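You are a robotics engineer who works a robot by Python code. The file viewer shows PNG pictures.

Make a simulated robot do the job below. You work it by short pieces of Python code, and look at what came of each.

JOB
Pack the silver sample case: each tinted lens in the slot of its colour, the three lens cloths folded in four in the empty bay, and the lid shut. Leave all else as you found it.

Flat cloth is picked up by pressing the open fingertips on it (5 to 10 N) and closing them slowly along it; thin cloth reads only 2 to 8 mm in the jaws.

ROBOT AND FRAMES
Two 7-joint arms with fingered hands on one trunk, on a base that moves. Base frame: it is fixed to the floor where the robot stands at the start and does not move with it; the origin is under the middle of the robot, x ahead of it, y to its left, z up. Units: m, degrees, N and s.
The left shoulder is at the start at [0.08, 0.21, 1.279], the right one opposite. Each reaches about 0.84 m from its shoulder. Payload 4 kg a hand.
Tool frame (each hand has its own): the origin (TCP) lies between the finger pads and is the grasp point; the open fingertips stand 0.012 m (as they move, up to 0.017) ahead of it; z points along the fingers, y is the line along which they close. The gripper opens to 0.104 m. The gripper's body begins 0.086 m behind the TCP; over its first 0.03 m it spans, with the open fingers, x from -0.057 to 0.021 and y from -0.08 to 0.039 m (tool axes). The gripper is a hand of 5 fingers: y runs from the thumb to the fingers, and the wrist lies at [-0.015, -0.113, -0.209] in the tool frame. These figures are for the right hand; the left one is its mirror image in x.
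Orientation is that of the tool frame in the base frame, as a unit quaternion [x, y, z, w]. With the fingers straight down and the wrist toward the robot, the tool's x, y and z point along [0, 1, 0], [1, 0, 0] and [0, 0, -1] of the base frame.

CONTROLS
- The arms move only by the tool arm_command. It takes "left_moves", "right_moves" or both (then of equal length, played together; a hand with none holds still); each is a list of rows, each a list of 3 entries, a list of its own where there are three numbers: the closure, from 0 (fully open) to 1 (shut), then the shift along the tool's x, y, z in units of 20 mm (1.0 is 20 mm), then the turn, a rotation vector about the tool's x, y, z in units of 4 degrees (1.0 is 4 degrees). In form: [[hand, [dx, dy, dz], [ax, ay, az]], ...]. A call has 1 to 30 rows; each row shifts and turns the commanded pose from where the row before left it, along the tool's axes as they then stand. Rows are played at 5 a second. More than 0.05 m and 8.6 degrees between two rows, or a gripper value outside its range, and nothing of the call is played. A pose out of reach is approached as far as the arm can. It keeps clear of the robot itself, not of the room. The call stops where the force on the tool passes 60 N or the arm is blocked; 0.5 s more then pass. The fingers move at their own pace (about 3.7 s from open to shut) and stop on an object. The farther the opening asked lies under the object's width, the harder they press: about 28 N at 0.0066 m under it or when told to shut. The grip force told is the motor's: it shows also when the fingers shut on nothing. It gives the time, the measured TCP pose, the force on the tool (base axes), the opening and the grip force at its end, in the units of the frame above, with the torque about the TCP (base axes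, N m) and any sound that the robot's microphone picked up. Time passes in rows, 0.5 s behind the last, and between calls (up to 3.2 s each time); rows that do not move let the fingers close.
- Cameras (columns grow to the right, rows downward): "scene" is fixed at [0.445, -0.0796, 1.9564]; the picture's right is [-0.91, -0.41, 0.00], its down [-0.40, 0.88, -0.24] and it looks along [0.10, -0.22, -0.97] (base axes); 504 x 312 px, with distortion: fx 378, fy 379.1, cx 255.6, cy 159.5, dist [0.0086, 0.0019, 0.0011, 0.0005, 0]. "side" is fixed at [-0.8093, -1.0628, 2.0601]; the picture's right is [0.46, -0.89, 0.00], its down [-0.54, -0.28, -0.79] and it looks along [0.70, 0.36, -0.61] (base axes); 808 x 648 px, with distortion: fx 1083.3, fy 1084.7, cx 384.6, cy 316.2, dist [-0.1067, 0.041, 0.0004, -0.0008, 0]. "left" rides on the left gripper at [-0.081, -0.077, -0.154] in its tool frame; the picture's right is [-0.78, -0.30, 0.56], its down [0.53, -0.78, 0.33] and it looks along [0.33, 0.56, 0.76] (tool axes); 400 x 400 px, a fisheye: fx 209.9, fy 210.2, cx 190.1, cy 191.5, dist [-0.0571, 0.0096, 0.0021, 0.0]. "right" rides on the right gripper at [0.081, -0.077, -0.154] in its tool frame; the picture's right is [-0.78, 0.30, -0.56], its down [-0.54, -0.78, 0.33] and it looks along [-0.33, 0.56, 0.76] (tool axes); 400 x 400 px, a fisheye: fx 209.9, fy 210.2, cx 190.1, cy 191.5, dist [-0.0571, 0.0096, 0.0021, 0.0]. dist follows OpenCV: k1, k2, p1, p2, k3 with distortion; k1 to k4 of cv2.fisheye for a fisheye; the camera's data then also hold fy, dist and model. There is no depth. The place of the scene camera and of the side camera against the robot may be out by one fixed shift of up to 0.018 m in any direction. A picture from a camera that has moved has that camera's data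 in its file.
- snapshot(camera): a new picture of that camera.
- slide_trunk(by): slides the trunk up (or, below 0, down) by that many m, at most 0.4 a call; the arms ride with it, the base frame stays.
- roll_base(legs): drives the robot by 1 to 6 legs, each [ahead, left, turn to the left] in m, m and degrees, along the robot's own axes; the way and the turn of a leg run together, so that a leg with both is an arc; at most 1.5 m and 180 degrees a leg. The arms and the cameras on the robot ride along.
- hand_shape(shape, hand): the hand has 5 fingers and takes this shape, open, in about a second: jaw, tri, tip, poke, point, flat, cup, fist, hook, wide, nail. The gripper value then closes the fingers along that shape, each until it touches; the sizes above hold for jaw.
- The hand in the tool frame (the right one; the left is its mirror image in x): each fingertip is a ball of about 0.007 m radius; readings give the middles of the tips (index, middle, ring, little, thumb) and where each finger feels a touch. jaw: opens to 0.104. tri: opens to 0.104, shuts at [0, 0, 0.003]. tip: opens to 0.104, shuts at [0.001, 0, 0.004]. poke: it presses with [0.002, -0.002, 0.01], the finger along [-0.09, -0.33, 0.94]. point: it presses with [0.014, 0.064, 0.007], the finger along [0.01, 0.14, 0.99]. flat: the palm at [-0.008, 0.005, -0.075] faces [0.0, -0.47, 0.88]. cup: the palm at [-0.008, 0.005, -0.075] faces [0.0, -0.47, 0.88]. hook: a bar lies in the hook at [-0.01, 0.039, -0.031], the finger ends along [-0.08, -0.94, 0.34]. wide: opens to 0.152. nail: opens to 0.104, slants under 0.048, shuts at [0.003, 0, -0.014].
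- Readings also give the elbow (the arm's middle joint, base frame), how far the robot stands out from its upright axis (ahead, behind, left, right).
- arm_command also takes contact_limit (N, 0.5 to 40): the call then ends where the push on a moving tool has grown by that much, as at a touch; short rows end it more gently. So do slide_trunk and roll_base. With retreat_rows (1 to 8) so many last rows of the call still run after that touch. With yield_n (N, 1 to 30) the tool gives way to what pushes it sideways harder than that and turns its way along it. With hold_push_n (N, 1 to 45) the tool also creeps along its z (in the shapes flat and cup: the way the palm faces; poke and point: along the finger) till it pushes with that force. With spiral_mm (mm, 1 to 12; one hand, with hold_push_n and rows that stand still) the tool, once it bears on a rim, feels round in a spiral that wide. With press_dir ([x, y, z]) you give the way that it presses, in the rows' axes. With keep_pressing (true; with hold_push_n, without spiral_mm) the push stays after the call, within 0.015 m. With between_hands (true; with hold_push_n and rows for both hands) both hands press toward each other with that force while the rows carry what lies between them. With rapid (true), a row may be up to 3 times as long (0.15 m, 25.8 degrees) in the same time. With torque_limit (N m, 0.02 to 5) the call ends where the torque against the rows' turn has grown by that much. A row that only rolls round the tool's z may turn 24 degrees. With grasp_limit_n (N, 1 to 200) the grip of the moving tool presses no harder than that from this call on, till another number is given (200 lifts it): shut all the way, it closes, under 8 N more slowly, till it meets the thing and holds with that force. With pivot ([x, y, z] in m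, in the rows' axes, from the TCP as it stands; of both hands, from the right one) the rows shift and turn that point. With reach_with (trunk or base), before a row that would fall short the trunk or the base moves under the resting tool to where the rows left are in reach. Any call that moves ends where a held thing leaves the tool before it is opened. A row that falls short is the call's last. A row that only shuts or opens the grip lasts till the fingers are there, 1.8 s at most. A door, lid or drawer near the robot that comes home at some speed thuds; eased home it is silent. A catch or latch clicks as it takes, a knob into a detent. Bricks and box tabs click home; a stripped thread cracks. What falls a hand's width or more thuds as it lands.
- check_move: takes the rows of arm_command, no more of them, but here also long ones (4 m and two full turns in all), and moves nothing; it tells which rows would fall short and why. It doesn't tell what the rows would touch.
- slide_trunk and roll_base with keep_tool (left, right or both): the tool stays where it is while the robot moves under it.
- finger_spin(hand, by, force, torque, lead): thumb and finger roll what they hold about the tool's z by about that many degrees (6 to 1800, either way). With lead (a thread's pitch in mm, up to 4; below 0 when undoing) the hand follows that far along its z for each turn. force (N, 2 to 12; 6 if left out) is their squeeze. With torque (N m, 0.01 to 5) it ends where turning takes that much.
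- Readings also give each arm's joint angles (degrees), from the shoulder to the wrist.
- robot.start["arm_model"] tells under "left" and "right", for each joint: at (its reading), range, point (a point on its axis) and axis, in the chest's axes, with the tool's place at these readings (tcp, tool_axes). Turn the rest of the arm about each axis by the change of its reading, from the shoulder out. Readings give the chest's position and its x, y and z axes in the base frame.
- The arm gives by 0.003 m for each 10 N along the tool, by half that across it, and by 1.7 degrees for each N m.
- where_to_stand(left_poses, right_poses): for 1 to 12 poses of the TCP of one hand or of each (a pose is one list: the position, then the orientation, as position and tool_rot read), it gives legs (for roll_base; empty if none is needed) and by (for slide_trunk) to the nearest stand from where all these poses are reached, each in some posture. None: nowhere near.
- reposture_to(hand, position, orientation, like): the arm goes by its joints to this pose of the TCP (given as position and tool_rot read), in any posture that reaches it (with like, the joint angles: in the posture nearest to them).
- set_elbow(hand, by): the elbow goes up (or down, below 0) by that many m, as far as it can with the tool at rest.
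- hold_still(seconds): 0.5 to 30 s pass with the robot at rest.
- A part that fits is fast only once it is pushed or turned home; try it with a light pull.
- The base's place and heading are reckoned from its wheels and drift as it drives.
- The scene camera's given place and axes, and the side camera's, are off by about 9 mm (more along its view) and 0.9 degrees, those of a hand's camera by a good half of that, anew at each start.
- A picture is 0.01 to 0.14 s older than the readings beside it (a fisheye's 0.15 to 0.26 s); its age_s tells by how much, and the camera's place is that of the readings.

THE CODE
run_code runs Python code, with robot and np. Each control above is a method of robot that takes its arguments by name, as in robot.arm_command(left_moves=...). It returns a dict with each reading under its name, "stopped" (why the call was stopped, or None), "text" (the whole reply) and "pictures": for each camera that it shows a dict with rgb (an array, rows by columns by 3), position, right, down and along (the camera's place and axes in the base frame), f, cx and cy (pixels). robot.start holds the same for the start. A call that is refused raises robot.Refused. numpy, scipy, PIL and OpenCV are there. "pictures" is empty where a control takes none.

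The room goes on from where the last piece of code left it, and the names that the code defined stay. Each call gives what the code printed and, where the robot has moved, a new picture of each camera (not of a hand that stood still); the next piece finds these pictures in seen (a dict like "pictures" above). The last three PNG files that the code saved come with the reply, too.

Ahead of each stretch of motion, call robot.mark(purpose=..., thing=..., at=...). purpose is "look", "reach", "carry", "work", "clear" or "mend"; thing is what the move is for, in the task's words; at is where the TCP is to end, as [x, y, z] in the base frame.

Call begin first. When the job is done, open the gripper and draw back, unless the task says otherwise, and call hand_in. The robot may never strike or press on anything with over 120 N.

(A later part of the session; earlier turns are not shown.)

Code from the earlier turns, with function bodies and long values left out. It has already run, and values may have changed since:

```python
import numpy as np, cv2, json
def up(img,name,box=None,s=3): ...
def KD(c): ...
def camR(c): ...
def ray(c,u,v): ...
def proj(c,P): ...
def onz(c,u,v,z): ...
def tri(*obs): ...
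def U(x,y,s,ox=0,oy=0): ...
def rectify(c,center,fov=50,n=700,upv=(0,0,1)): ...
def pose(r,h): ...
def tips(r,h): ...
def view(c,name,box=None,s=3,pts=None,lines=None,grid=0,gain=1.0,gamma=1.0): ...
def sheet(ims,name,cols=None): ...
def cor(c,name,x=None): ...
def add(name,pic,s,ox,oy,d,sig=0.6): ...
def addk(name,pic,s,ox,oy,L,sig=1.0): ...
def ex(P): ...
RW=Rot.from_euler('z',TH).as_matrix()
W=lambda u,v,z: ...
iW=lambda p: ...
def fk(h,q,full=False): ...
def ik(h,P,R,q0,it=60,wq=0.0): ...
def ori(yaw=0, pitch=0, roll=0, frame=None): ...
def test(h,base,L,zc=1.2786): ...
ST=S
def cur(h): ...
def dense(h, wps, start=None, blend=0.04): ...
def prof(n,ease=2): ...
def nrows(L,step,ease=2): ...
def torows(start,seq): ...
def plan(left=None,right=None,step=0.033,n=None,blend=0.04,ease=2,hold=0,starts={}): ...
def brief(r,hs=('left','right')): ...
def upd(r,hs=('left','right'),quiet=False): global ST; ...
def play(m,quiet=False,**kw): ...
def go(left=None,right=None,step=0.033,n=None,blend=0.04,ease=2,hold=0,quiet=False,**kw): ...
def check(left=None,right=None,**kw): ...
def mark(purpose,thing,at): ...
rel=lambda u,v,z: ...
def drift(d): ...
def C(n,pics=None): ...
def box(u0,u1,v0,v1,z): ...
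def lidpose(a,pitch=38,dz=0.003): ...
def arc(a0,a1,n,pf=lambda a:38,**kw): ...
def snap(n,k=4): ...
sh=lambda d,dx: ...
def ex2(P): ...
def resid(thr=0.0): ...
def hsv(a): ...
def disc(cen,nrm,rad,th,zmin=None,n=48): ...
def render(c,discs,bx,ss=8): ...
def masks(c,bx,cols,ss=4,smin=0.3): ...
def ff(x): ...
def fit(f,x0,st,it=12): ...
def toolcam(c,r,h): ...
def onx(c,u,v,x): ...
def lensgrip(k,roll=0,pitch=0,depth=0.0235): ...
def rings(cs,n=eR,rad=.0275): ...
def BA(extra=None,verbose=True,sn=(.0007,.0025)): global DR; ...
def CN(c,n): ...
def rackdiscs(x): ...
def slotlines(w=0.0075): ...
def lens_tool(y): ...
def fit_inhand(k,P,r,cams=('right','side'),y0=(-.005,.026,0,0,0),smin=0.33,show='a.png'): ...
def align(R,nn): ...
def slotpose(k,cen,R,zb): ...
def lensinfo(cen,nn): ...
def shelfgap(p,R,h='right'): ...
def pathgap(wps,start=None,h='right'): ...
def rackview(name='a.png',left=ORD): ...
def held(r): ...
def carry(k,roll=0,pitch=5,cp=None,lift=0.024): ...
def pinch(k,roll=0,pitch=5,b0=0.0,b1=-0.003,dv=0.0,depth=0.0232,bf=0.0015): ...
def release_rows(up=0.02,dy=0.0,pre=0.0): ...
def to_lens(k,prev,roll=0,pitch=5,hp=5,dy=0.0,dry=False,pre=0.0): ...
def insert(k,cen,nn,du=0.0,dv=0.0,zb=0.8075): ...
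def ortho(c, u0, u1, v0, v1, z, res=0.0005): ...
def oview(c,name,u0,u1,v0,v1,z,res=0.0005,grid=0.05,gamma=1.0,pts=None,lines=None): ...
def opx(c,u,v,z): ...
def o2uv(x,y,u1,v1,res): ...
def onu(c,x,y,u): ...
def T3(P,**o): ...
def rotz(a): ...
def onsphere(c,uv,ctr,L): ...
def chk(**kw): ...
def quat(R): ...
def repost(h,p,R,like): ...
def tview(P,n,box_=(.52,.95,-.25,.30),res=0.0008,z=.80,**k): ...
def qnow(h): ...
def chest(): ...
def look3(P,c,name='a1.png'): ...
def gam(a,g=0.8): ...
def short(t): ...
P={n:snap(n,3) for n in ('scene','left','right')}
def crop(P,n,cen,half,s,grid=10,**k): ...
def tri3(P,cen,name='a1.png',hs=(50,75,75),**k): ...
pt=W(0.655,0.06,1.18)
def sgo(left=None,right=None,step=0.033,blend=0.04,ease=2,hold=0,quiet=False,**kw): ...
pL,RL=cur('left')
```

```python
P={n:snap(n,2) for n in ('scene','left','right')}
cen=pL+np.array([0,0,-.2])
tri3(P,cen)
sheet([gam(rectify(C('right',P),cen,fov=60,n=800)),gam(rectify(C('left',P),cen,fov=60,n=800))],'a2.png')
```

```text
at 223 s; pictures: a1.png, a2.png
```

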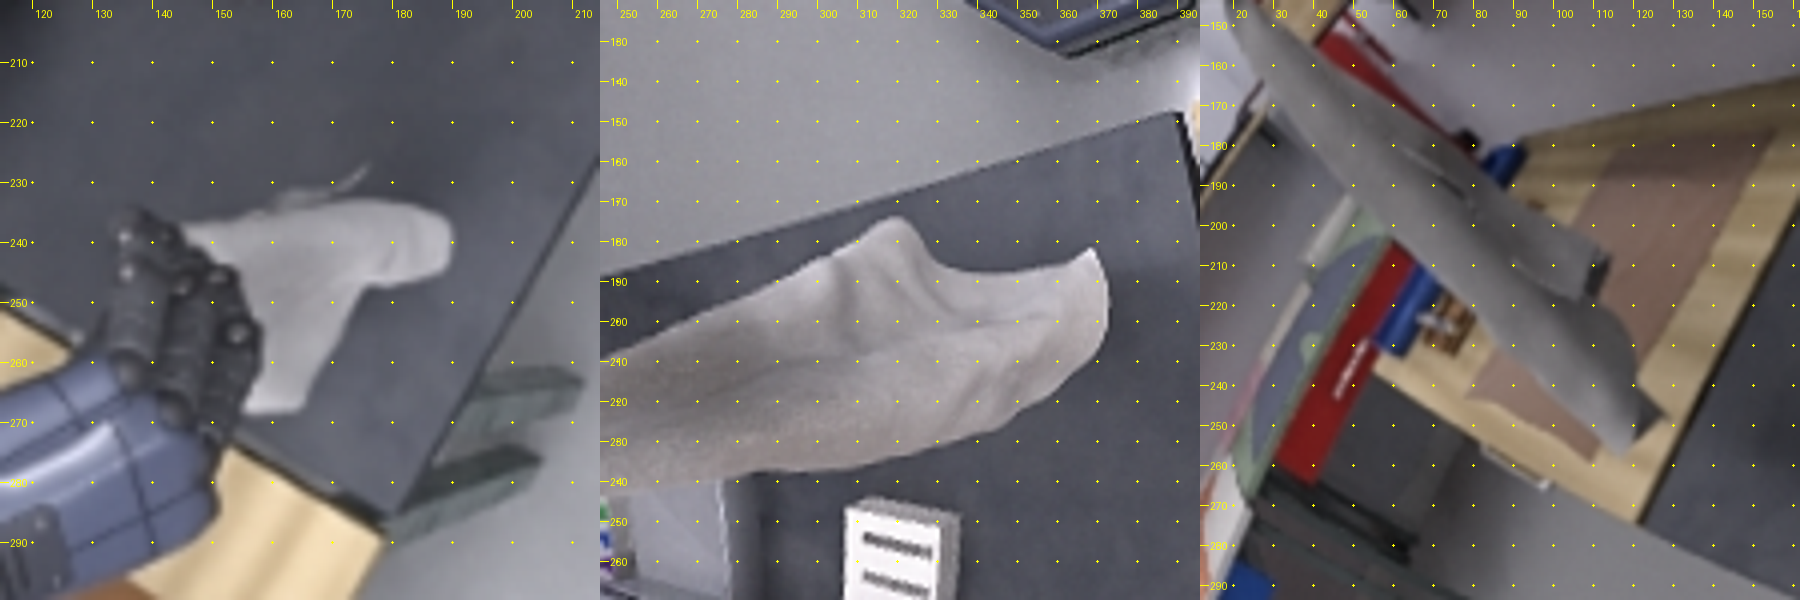

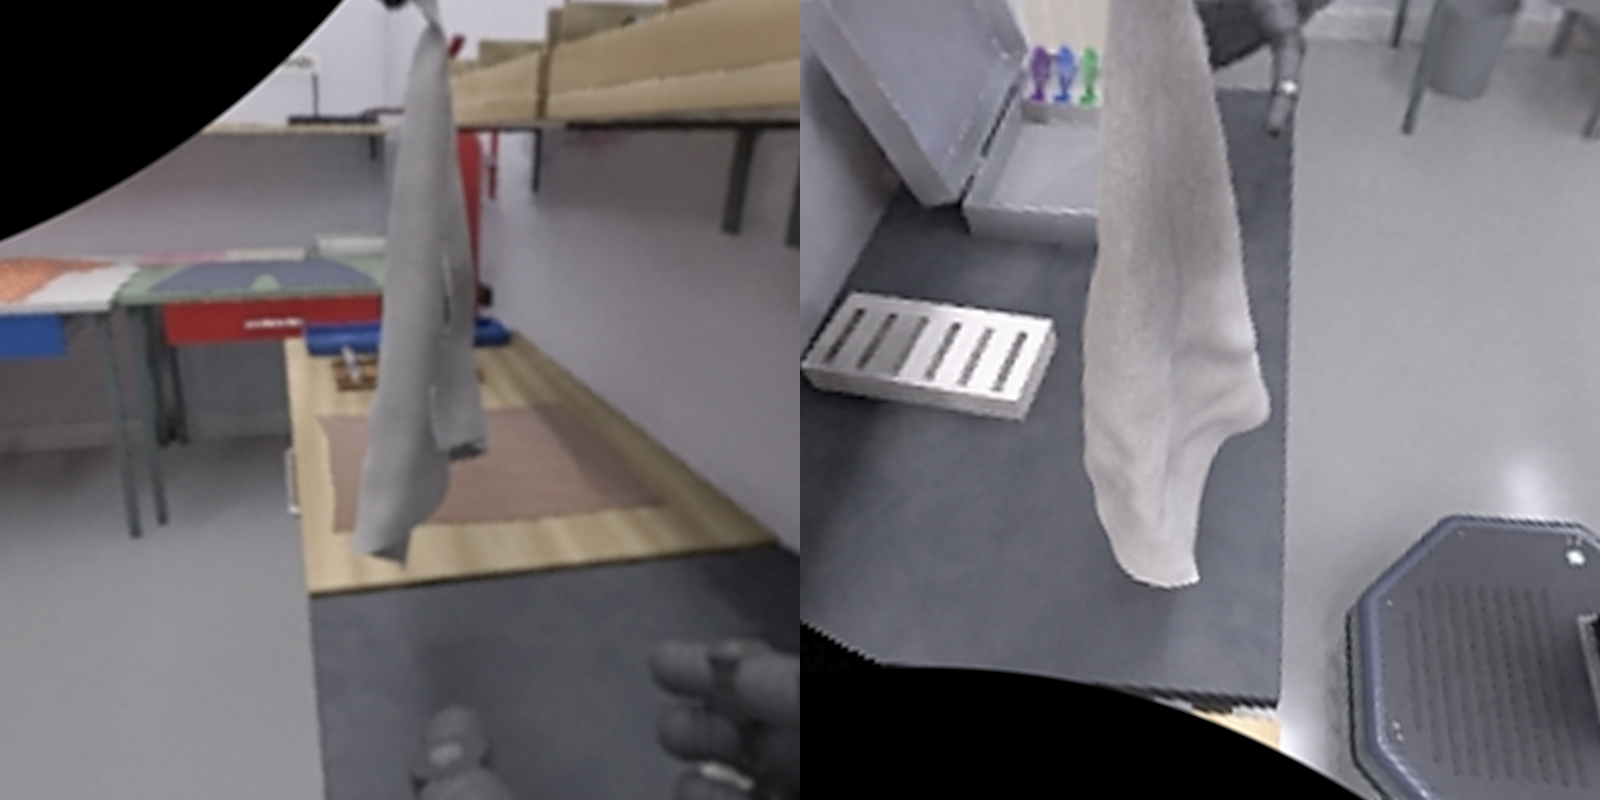

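```python
upd(robot.hold_still(seconds=1.0),quiet=True)
P={n:snap(n,4) for n in ('scene','right')}
sheet([view(C('scene',P),None,box=(140,210,200,270),s=14,grid=10,gamma=0.8),view(C('right',P),None,box=(60,165,135,240),s=11,grid=10,gamma=0.7)],'a1.png')
print(T3(P,scene=(176,227),right=(107,218.5)))
```

```text
(array([ 0.6627, -0.0026,  0.9769]), array([0.0001, 0.0001]))
at 225 s; pictures: scene, side, a1.png
```

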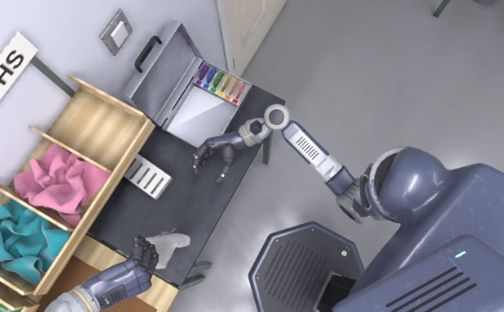

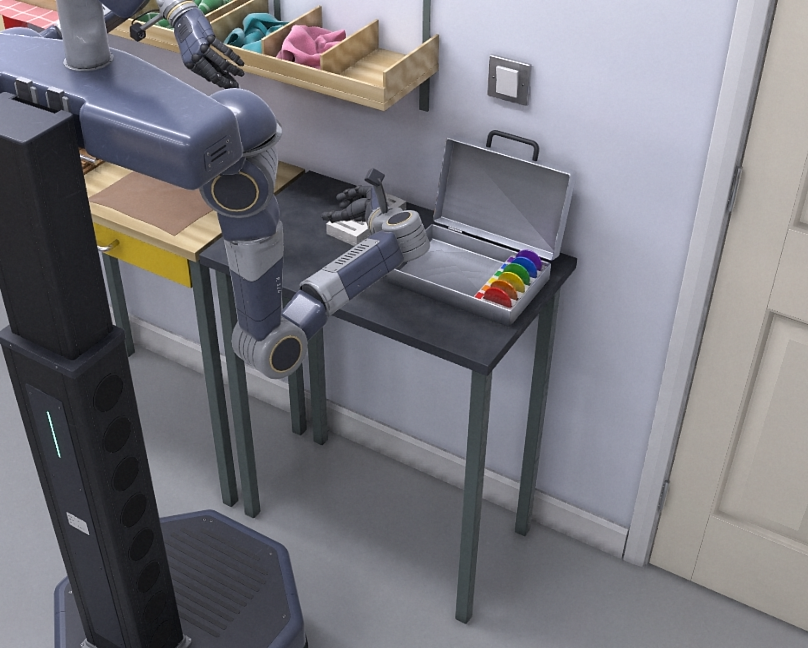

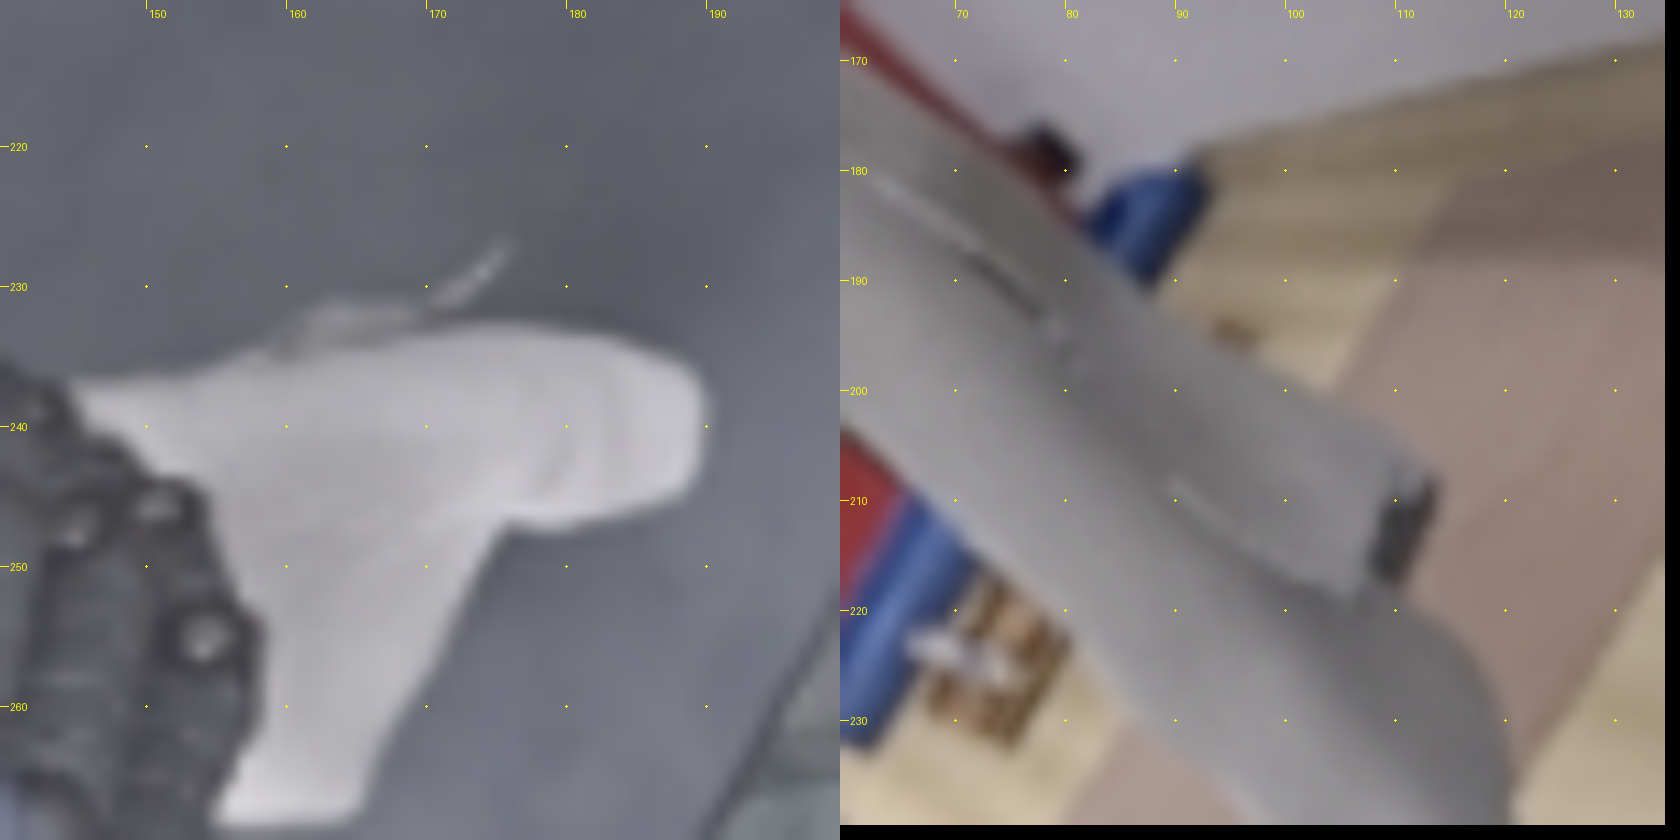

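```python
print('lobe end',T3(P,scene=(190,240),right=(116,256)))
print('lobe right face low',T3(P,scene=(183,234),right=(120,235)))
for s_ in [(170,231.5),(165,232),(162,232),(160,234)]:
    for r_ in [(93,211),(80,196),(72,188),(112,207)]:
        p,e=T3(P,scene=s_,right=r_)
        if e[0]<0.002: print(s_,r_,p,e)
cs=C('scene',P)
for q in [(176,226.5),(170,231.5),(165,232),(160,234),(172,233),(180,233.5),(165,234.5)]:
    print(q,[np.round(iW(onz(cs,*q,z))[:2],3) for z in (0.95,0.98,1.0,1.03)])
```

```text
lobe end (array([0.6235, 0.0106, 0.9233]), array([0.0003, 0.0003]))
lobe right face low (array([0.6507, 0.005 , 0.9377]), array([0.0055, 0.0055]))
(170, 231.5) (93, 211) [0.6638 0.0137 0.9965] [0.0018 0.0018]
(165, 232) (80, 196) [0.6686 0.0189 1.0257] [0.0005 0.0005]
(165, 232) (72, 188) [0.6668 0.0175 1.0433] [0.0019 0.0019]
(162, 232) (72, 188) [0.6705 0.0214 1.0429] [0.0008 0.0008]
(162, 232) (112, 207) [0.6907 0.0259 0.9657] [0.0004 0.0004]
(160, 234) (72, 188) [0.6724 0.0278 1.0414] [0.001 0.001]
(160, 234) (112, 207) [0.6932 0.033  0.9624] [0.0002 0.0002]
(176, 226.5) [array([ 0.669, -0.003]), array([ 0.663, -0.004]), array([ 0.658, -0.004]), array([ 0.652, -0.005])]
(170, 231.5) [array([0.676, 0.016]), array([0.669, 0.014]), array([0.665, 0.013]), array([0.658, 0.012])]
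(165, 232) [array([0.687, 0.023]), array([0.68 , 0.021]), array([0.675, 0.02 ]), array([0.668, 0.019])]
(160, 234) [array([0.696, 0.034]), array([0.689, 0.032]), array([0.684, 0.03 ]), array([0.676, 0.028])]
(172, 233) [array([0.67 , 0.017]), array([0.663, 0.015]), array([0.659, 0.014]), array([0.652, 0.013])]
(180, 233.5) [array([0.65 , 0.008]), array([0.644, 0.006]), array([0.64 , 0.006]), array([0.634, 0.004])]
(165, 234.5) [array([0.684, 0.029]), array([0.677, 0.027]), array([0.672, 0.026]), array([0.665, 0.024])]
at 225 s; pictures: none, as the robot has not moved
```

```python
Rg=ori(-22,0,70); pin=W(0.6727,0.0144,0.985); tg=pin+Rg[:,1]*0.007
pre=tg-Rg[:,2]*0.045
mark('reach','white lens cloth corner',tg)
r=sgo(right=[(tg-Rg[:,2]*0.09,Rg,0.72),(pre,Rg,0.75)],grasp_limit_n=25)
P={n:snap(n,3) for n in ('scene','left','right')}
tp=tips(ST,'right'); Bp=W(0.6627,-0.0026,0.9769)
fut=[tp[0]+Rg[:,2]*0.045,tp[4]+Rg[:,2]*0.045,Bp,pin]
tri3(P,pin,hs=(35,60,60),pts=fut,gamma=0.75)
```

```text
R uvz [ 0.6628 -0.0267  1.0013] F [-4.4  1.6 -0.2] w 0.0241 gf 0.2 q [ 47 -21 -55 110  31 -34  28] el [ 0.19 -0.19  1.  ] 
 t 227.0 stopped: None {"right joints allow a turn about the tool's z of": [80.0, -10.0]}
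at 228 s; pictures: scene, right, side, a1.png
```

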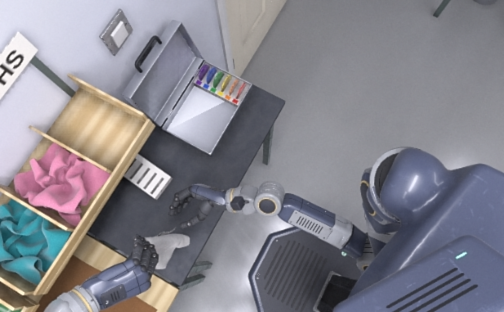

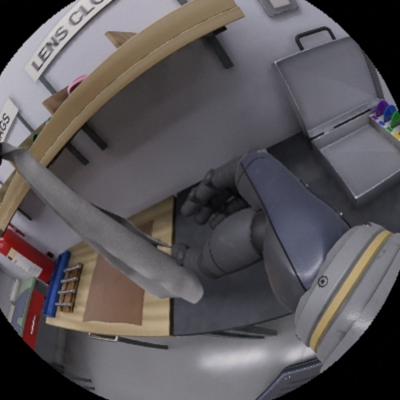

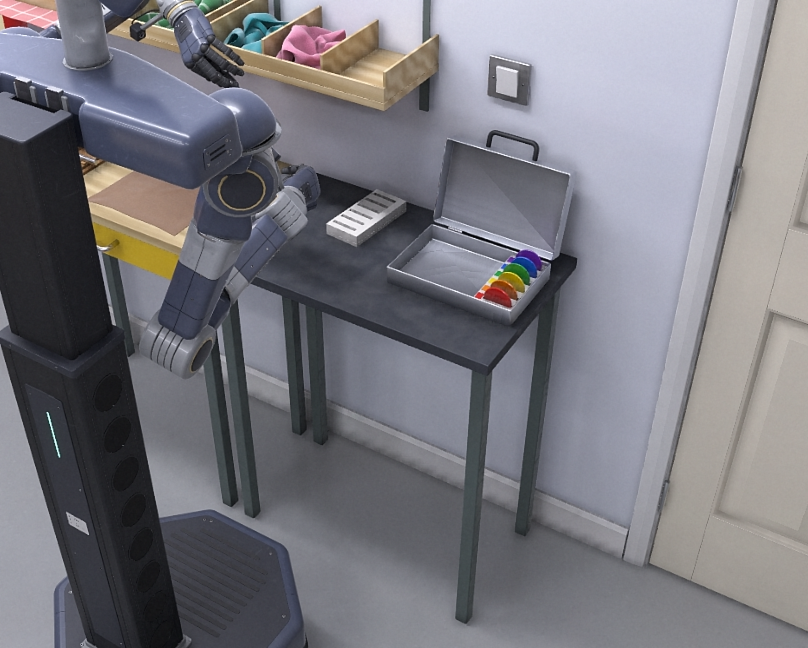

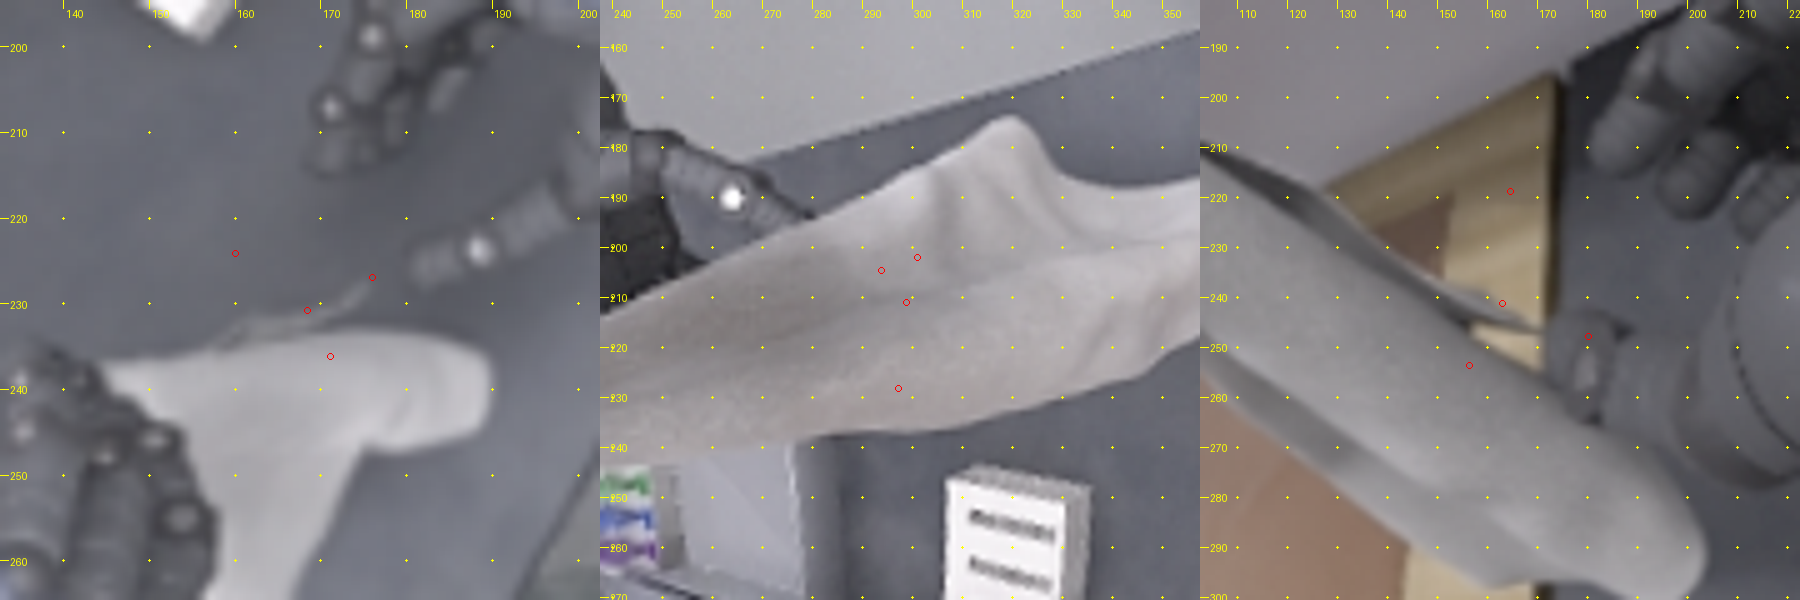

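```python
tg2=tg+Rg[:,2]*0.003
r=go(right=[(tg2,Rg,0.76)],step=0.02)
r=play({'right_moves':[[1.0,[0,0,0],[0,0,0]]]*2},grasp_limit_n=25)
P={n:snap(n,2) for n in ('scene','left','right')}
tri3(P,pin,hs=(35,60,60),gamma=0.75)
```

```text
R uvz [0.6801 0.0135 0.9835] F [-1.1  1.3 -0.3] w 0.0238 gf 0.2 q [ 57 -19 -70 102  23 -27  35] el [ 0.21 -0.19  1.  ] 
 t 230.9 stopped: None {"right joints allow a turn about the tool's z of": [80.0, -10.0]}
R uvz [0.6801 0.0134 0.9835] F [-1.1  1.3 -0.4] w 0.0 gf 25.0 q [ 57 -19 -70 102  23 -27  35] el [ 0.21 -0.19  1.  ] 
 t 232.5 stopped: None {'left_mean force': [-2.28, -2.6, 0.33], 'right_mean force': [-1.01, 1.45, -0.41], "right joints allow a turn about the tool's z of": [80.0, -10.0]}
at 233 s; pictures: scene, right, side, a1.png
```

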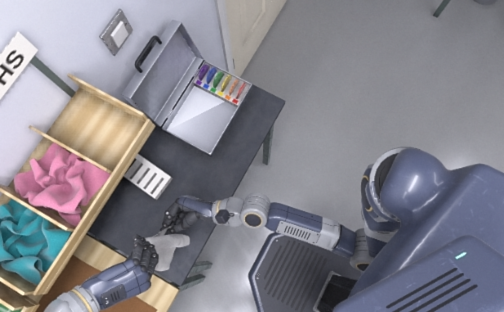

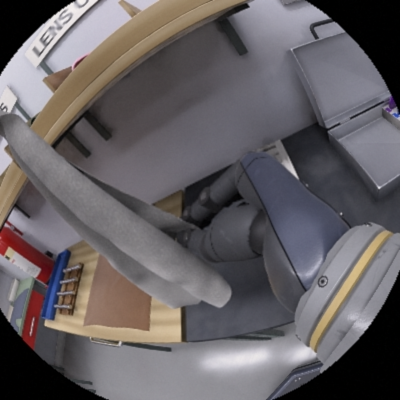

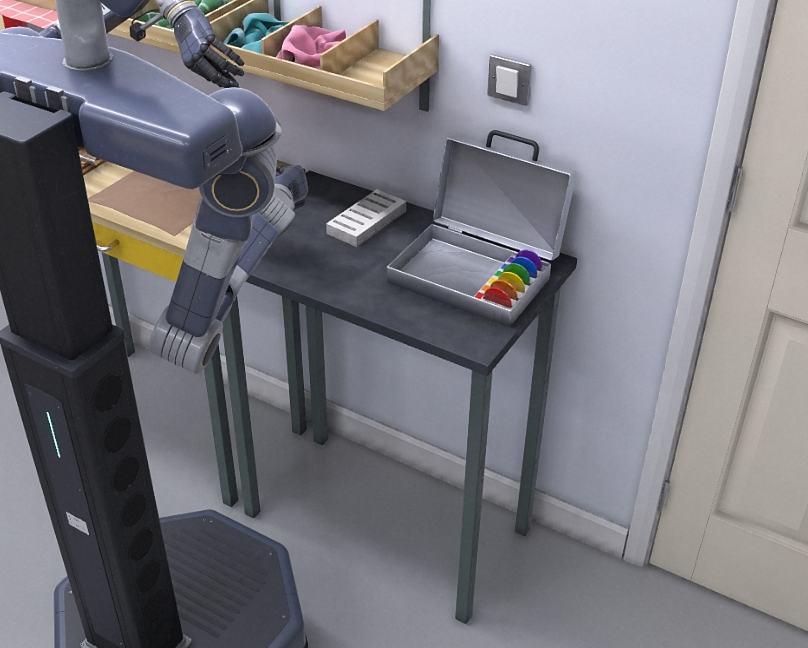

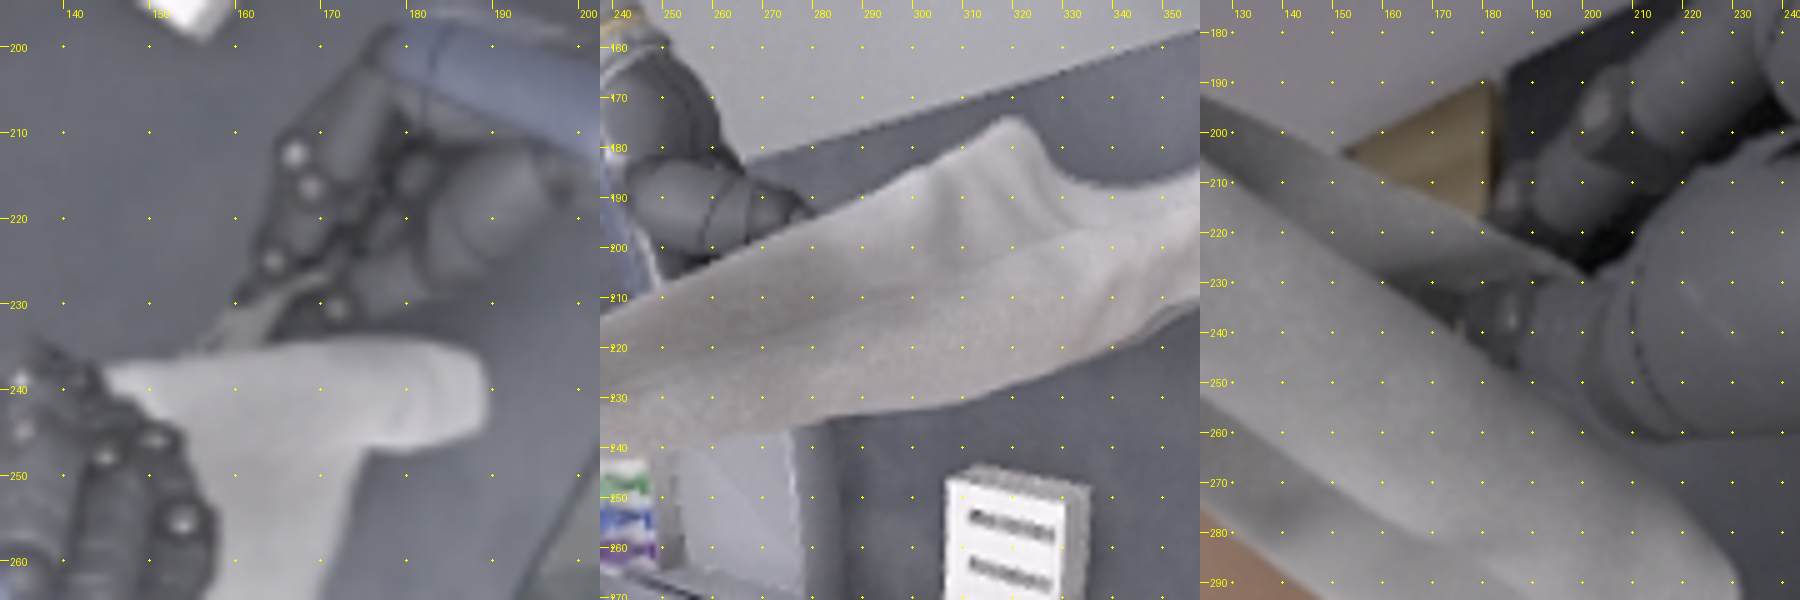

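```python
RLs=ori(-160,0,40); RRs=ori(12,12,15)
VL,VR=0.075,-0.115
wl=[(W(0.63,0.075,1.15),ori(-155,0,43)),(W(0.585,VL,1.075),RLs)]
wr=[(W(0.645,-0.08,1.03),ori(-5,5,45)),(W(0.585,VR,1.075),RRs)]
print(chk(left=wl,right=wr))
l2=[(W(0.575,VL,1.0),RLs),(W(0.62,VL,0.93),RLs),(W(0.80,VL,0.86),RLs),(W(0.74,VL,0.88),RLs),(W(0.63,VL,0.82),RLs)]
r2=[(W(0.575,VR,1.0),RRs),(W(0.62,VR,0.93),RRs),(W(0.80,VR,0.86),RRs),(W(0.74,VR,0.88),RRs),(W(0.63,VR,0.82),ori(12,35,10))]
print(chk(left=wl+l2,right=wr+r2))
```

```text
11 rows: every row is in reach
27 rows: left hand would fall short: row 17, 18, 19 (row 17: joint 7 at its end (1 is at the shoulder); short by 0.015 m and 0.0 degrees; another posture of the arm reaches the last pose; with reach_with the robot looks for a place from which the rows are in reach)
at 237 s; pictures: scene, side
```

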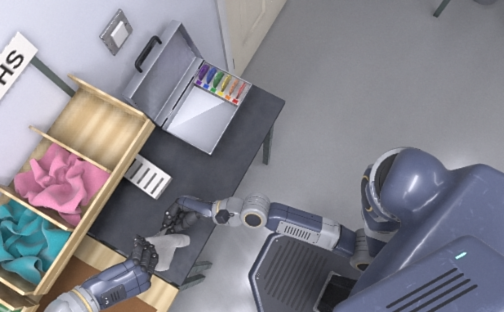

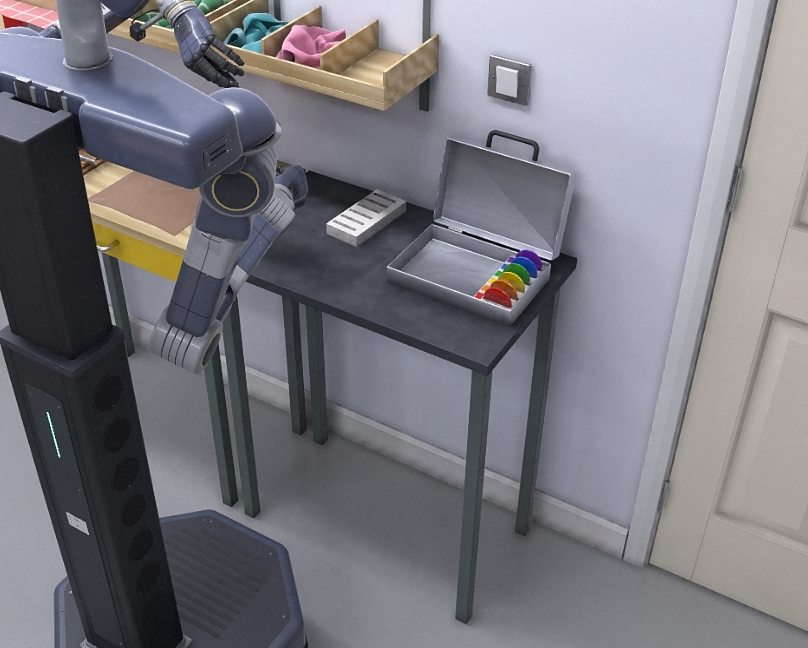

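```python
RLs=ori(-150,0,40)
wl=[(W(0.63,0.075,1.15),ori(-150,0,43)),(W(0.585,VL,1.075),RLs)]
mark('work','white lens cloth',W(0.585,VR,1.075))
r=sgo(left=wl,right=wr,step=0.028)
P={n:snap(n,2) for n in ('scene','left','right')}
cen=W(0.585,-0.02,0.98)
sheet([crop(P,'scene',cen,75,4),gam(rectify(C('left',P),cen,fov=95,n=600)),gam(rectify(C('right',P),cen,fov=95,n=600))],'a1.png')
```

```text
L uvz [0.5848 0.0747 1.0751] F [-0.7 -3.7 -0.1] w 0.0 gf 25.1 q [  61   65  -76  100  118  -91 -123] el [0.39 0.41 1.15] 
R uvz [ 0.5853 -0.1148  1.0748] F [-0.   1.8  1.8] w 0.0 gf 25.1 q [ 47  24 -69 138  19 -92  34] el [ 0.35 -0.36  1.  ] 
 t 240.7 stopped: None {"left joints allow a turn about the tool's z of": [90.0, -110.0], "right joints allow a turn about the tool's z of": [30.0, -240.0]}
at 242 s; pictures: scene, right, left, side, a1.png
```

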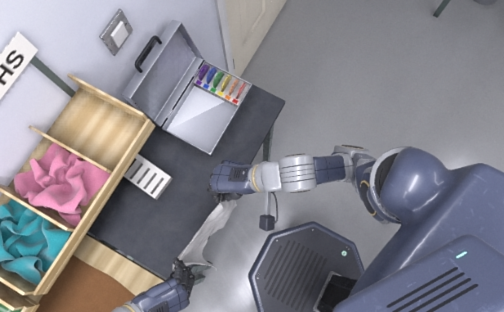

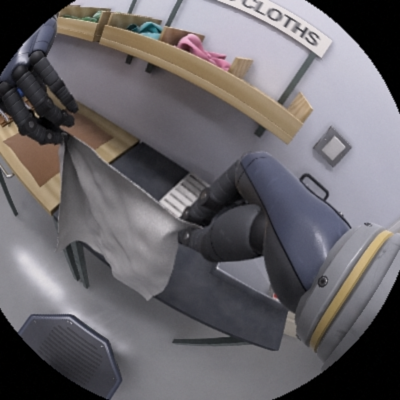

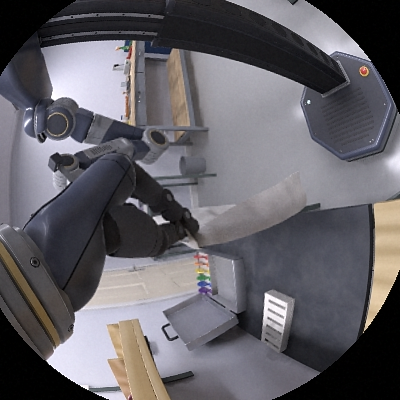

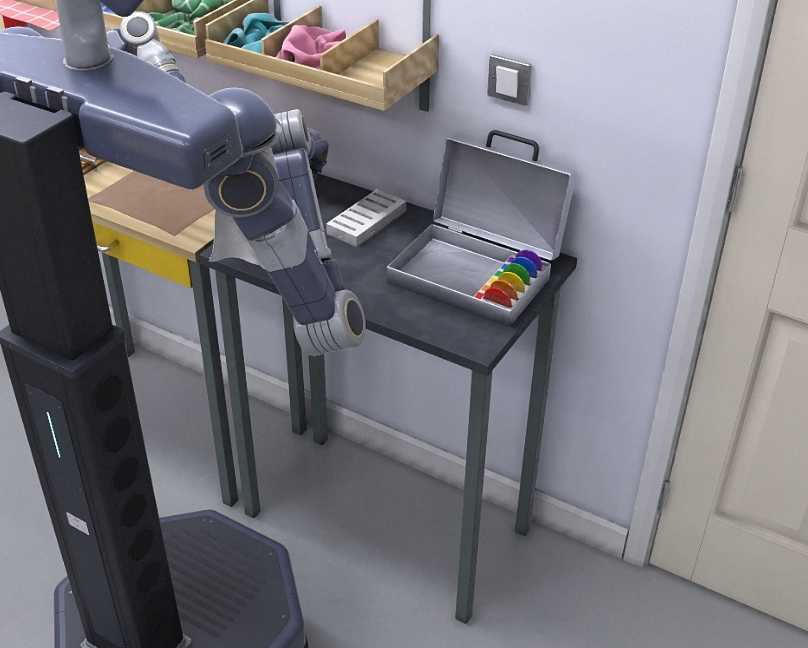

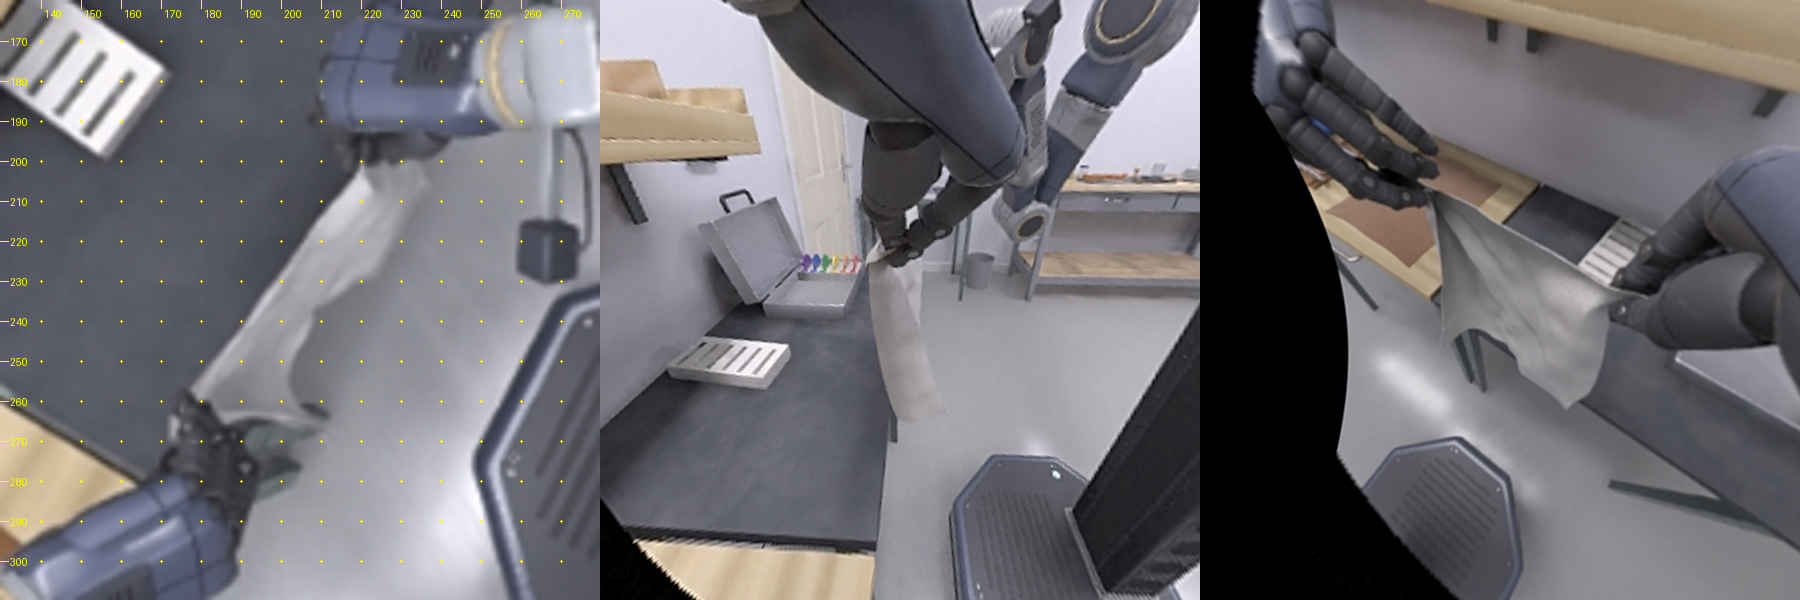

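```python
upd(robot.hold_still(seconds=1.0),quiet=True)
P={n:snap(n,3) for n in ('scene','left','right')}
sheet([view(C('scene',P),None,box=(160,185,250,285),s=6,grid=10,gamma=.8),view(C('left',P),None,box=(180,150,320,270),s=4.5,grid=10,gamma=.8),view(C('right',P),None,box=(30,115,210,315),s=3.3,grid=20,gamma=.8)],'a1.png')
```

```text
at 244 s; pictures: scene, side, a1.png
```

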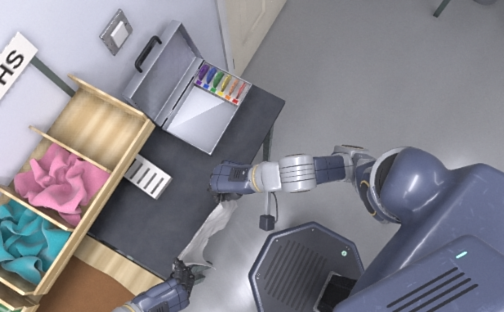

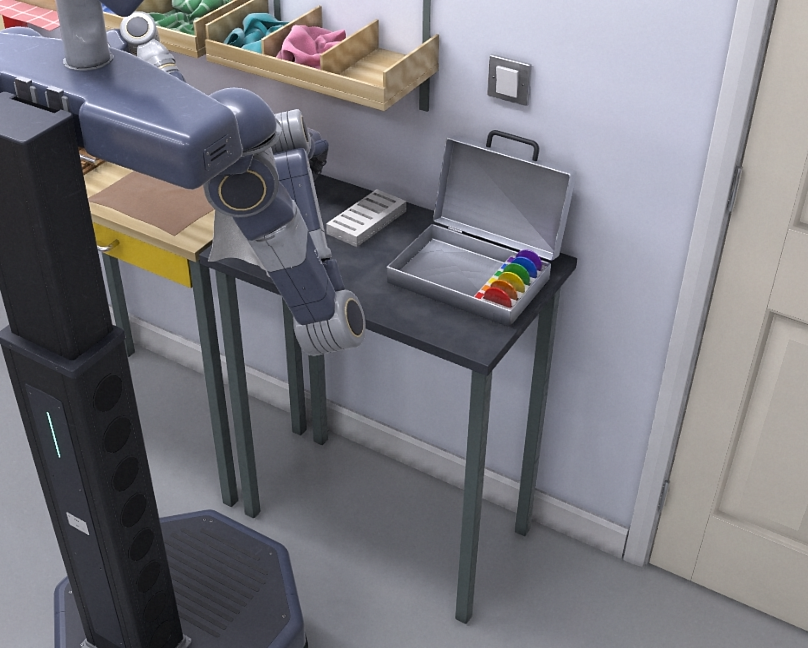

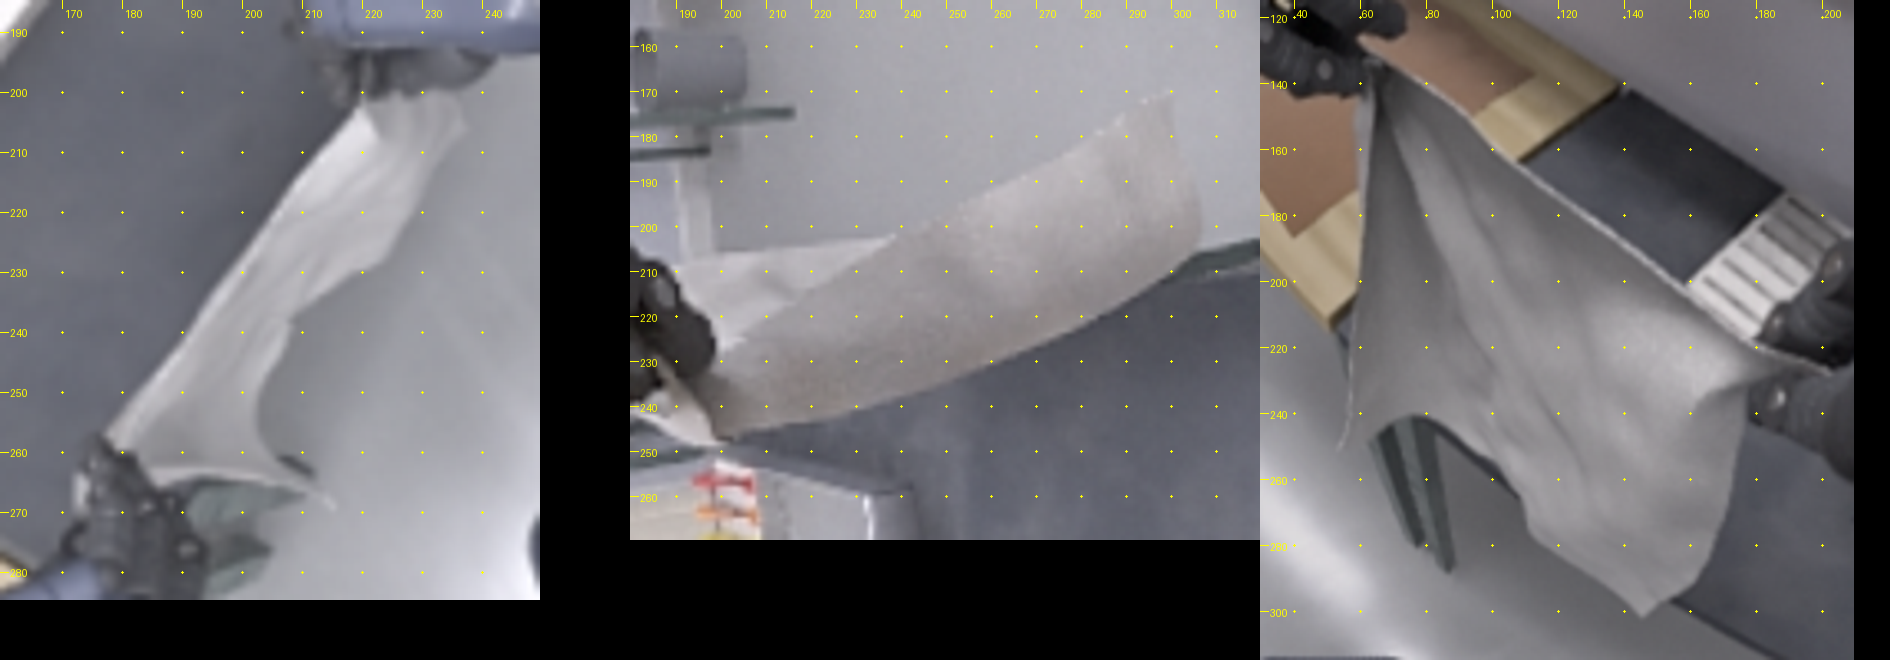

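```python
print('D',T3(P,scene=(215.5,270),left=(299,170),right=(53.5,251)))
print('C',T3(P,scene=(237.5,206),right=(146,302)))
print('mid',T3(P,scene=(223.5,228),right=(112,277)),T3(P,scene=(202.5,254),right=(79,241)))
for o in [(-150,0,40),(-160,-10,40),(-170,-20,40),(-170,-30,30),(-180,-30,30),(-160,-20,25),(-175,-20,55)]:
    R_=ori(*o)
    l2=[(W(0.59,VL,1.0),R_),(W(0.63,VL,0.93),R_),(W(0.79,VL,0.87),R_),(W(0.72,VL,0.88),R_),(W(0.61,VL,0.82),R_)]
    p=W(0.79,VL,0.87)
    print(o,short(chk(left=l2)),'wrist',iW(p+R_@np.array([.015,-.113,-.209])))
```

```text
D (array([0.5283, 0.0476, 0.8634]), array([0.0018, 0.0006, 0.0014]))
C (array([ 0.5631, -0.1383,  0.8496]), array([0.0018, 0.0018]))
mid (array([ 0.57  , -0.0625,  0.8346]), array([0.0007, 0.0007])) (array([0.5857, 0.0311, 0.8379]), array([0.0002, 0.0002]))
(-150, 0, 40) OK wrist [0.8264 0.2379 1.0397]
(-160, -10, 40) no(11..11|row 11: joint 7 at its end (1 is at the shoul) wrist [0.8249 0.2184 1.0568]
(-170, -20, 40) no(11.. 13|row 11: joint 7 at its end (1 is at the shoul) wrist [0.8161 0.2043 1.0682]
(-170, -30, 30) OK wrist [0.7777 0.1657 1.0897]
(-180, -30, 30) no(14.. 15|row 14: joint 7 at its end (1 is at the shoul) wrist [0.7936 0.1665 1.0897]
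(-160, -20, 25) OK wrist [0.8013 0.1586 1.0926]
(-175, -20, 55) no(8.. 20|row 8: joint 7 at its end (1 is at the should) wrist [0.8366 0.2423 1.0328]
at 244 s; pictures: scene, side
```

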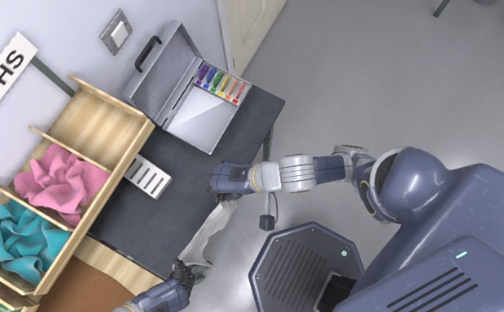

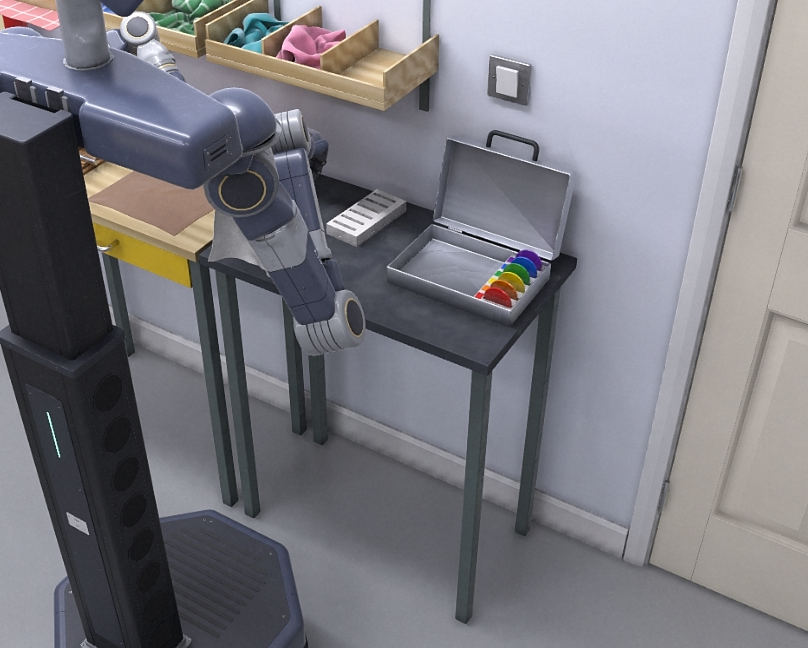

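```python
def both(path,RLs,RRs,half=0.095):
    L=[];R_=[]
    for w in path:
        u,v,z=w[:3]; rl=w[3] if len(w)>3 else RLs; rr=w[4] if len(w)>4 else RRs
        L.append((W(u,v+half,z),rl)); R_.append((W(u,v-half,z),rr))
    return dict(left=L,right=R_)
path=[(0.59,-0.02,0.93),(0.625,-0.025,0.87),(0.785,-0.04,0.858)]
mark('work','white lens cloth',W(0.785,-0.135,0.858))
r=sgo(**both(path,RLs,RRs),step=0.022)
P={n:snap(n,3) for n in ('scene','left','right')}
bx=(.52,.86,-.25,.17)
sheet([tview(P,n,bx,res=0.0007) for n in ('scene','left','right')],'a1.png')
```

```text
NOT MOVED: 20 rows: left hand would fall short: row 19, 20 (row 19: joint 7 at its end (1 is at the shoulder); short by 0.006 m and 0.0 degrees; the last pose is in reach with the trunk moved by -0.15 m; with reach_with the robot looks for a place from which the rows are in reach)
Traceback (most recent call last):
  File "code100", line 9, in <module>
    r=sgo(**both(path,RLs,RRs),step=0.022)
  File "code90", line 5, in sgo
    print('NOT MOVED:',t[:400]); raise RuntimeError('reach')
                                 ^^^^^^^^^^^^^^^^^^^^^^^^^^^
RuntimeError: reach
at 244 s; pictures: scene, side
```

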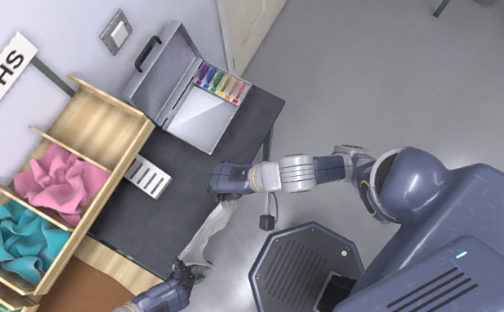

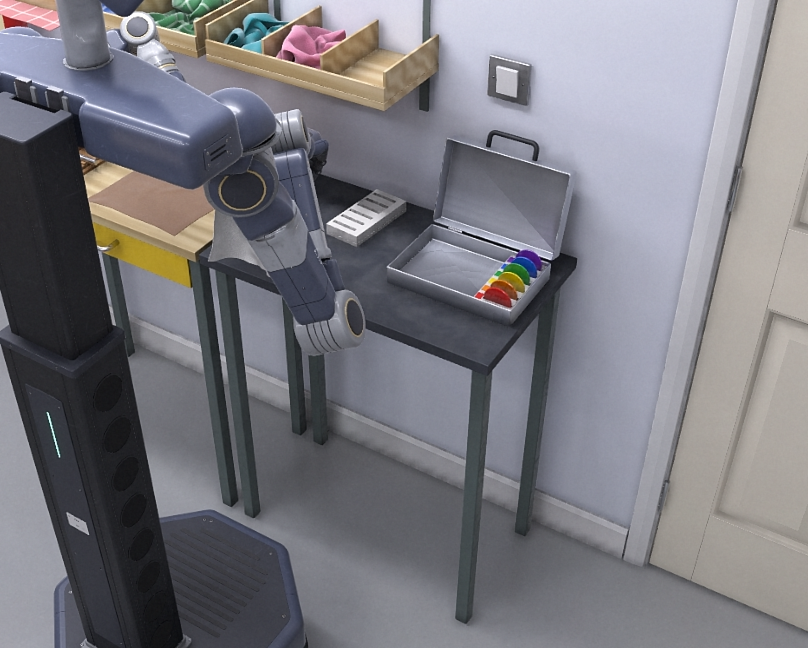

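```python
RL2=ori(-150,-10,40)
path=[(0.59,-0.02,0.93),(0.625,-0.022,0.87),(0.78,-0.032,0.858,RL2)]
r=sgo(**both(path,RLs,RRs),step=0.022)
P={n:snap(n,3) for n in ('scene','left','right')}
bx=(.52,.86,-.25,.17)
sheet([tview(P,n,bx,res=0.0007) for n in ('scene','left','right')],'a1.png')
```

```text
L uvz [0.7809 0.0636 0.8585] F [-1.1 -2.5 -0.5] w 0.0 gf 25.2 q [  23   61  -77   33  109  -80 -169] el [0.51 0.28 1.13] 
R uvz [ 0.7798 -0.1267  0.8572] F [-2.3  1.   0.9] w 0.0 gf 24.7 q [ 30  23 -49  77  27 -42   6] el [ 0.36 -0.33  1.  ] 
 t 249.5 stopped: None {"left joints allow a turn about the tool's z of": [10.0, -180.0], "right joints allow a turn about the tool's z of": [150.0, -110.0]}
at 250 s; pictures: scene, right, left, side, a1.png
```

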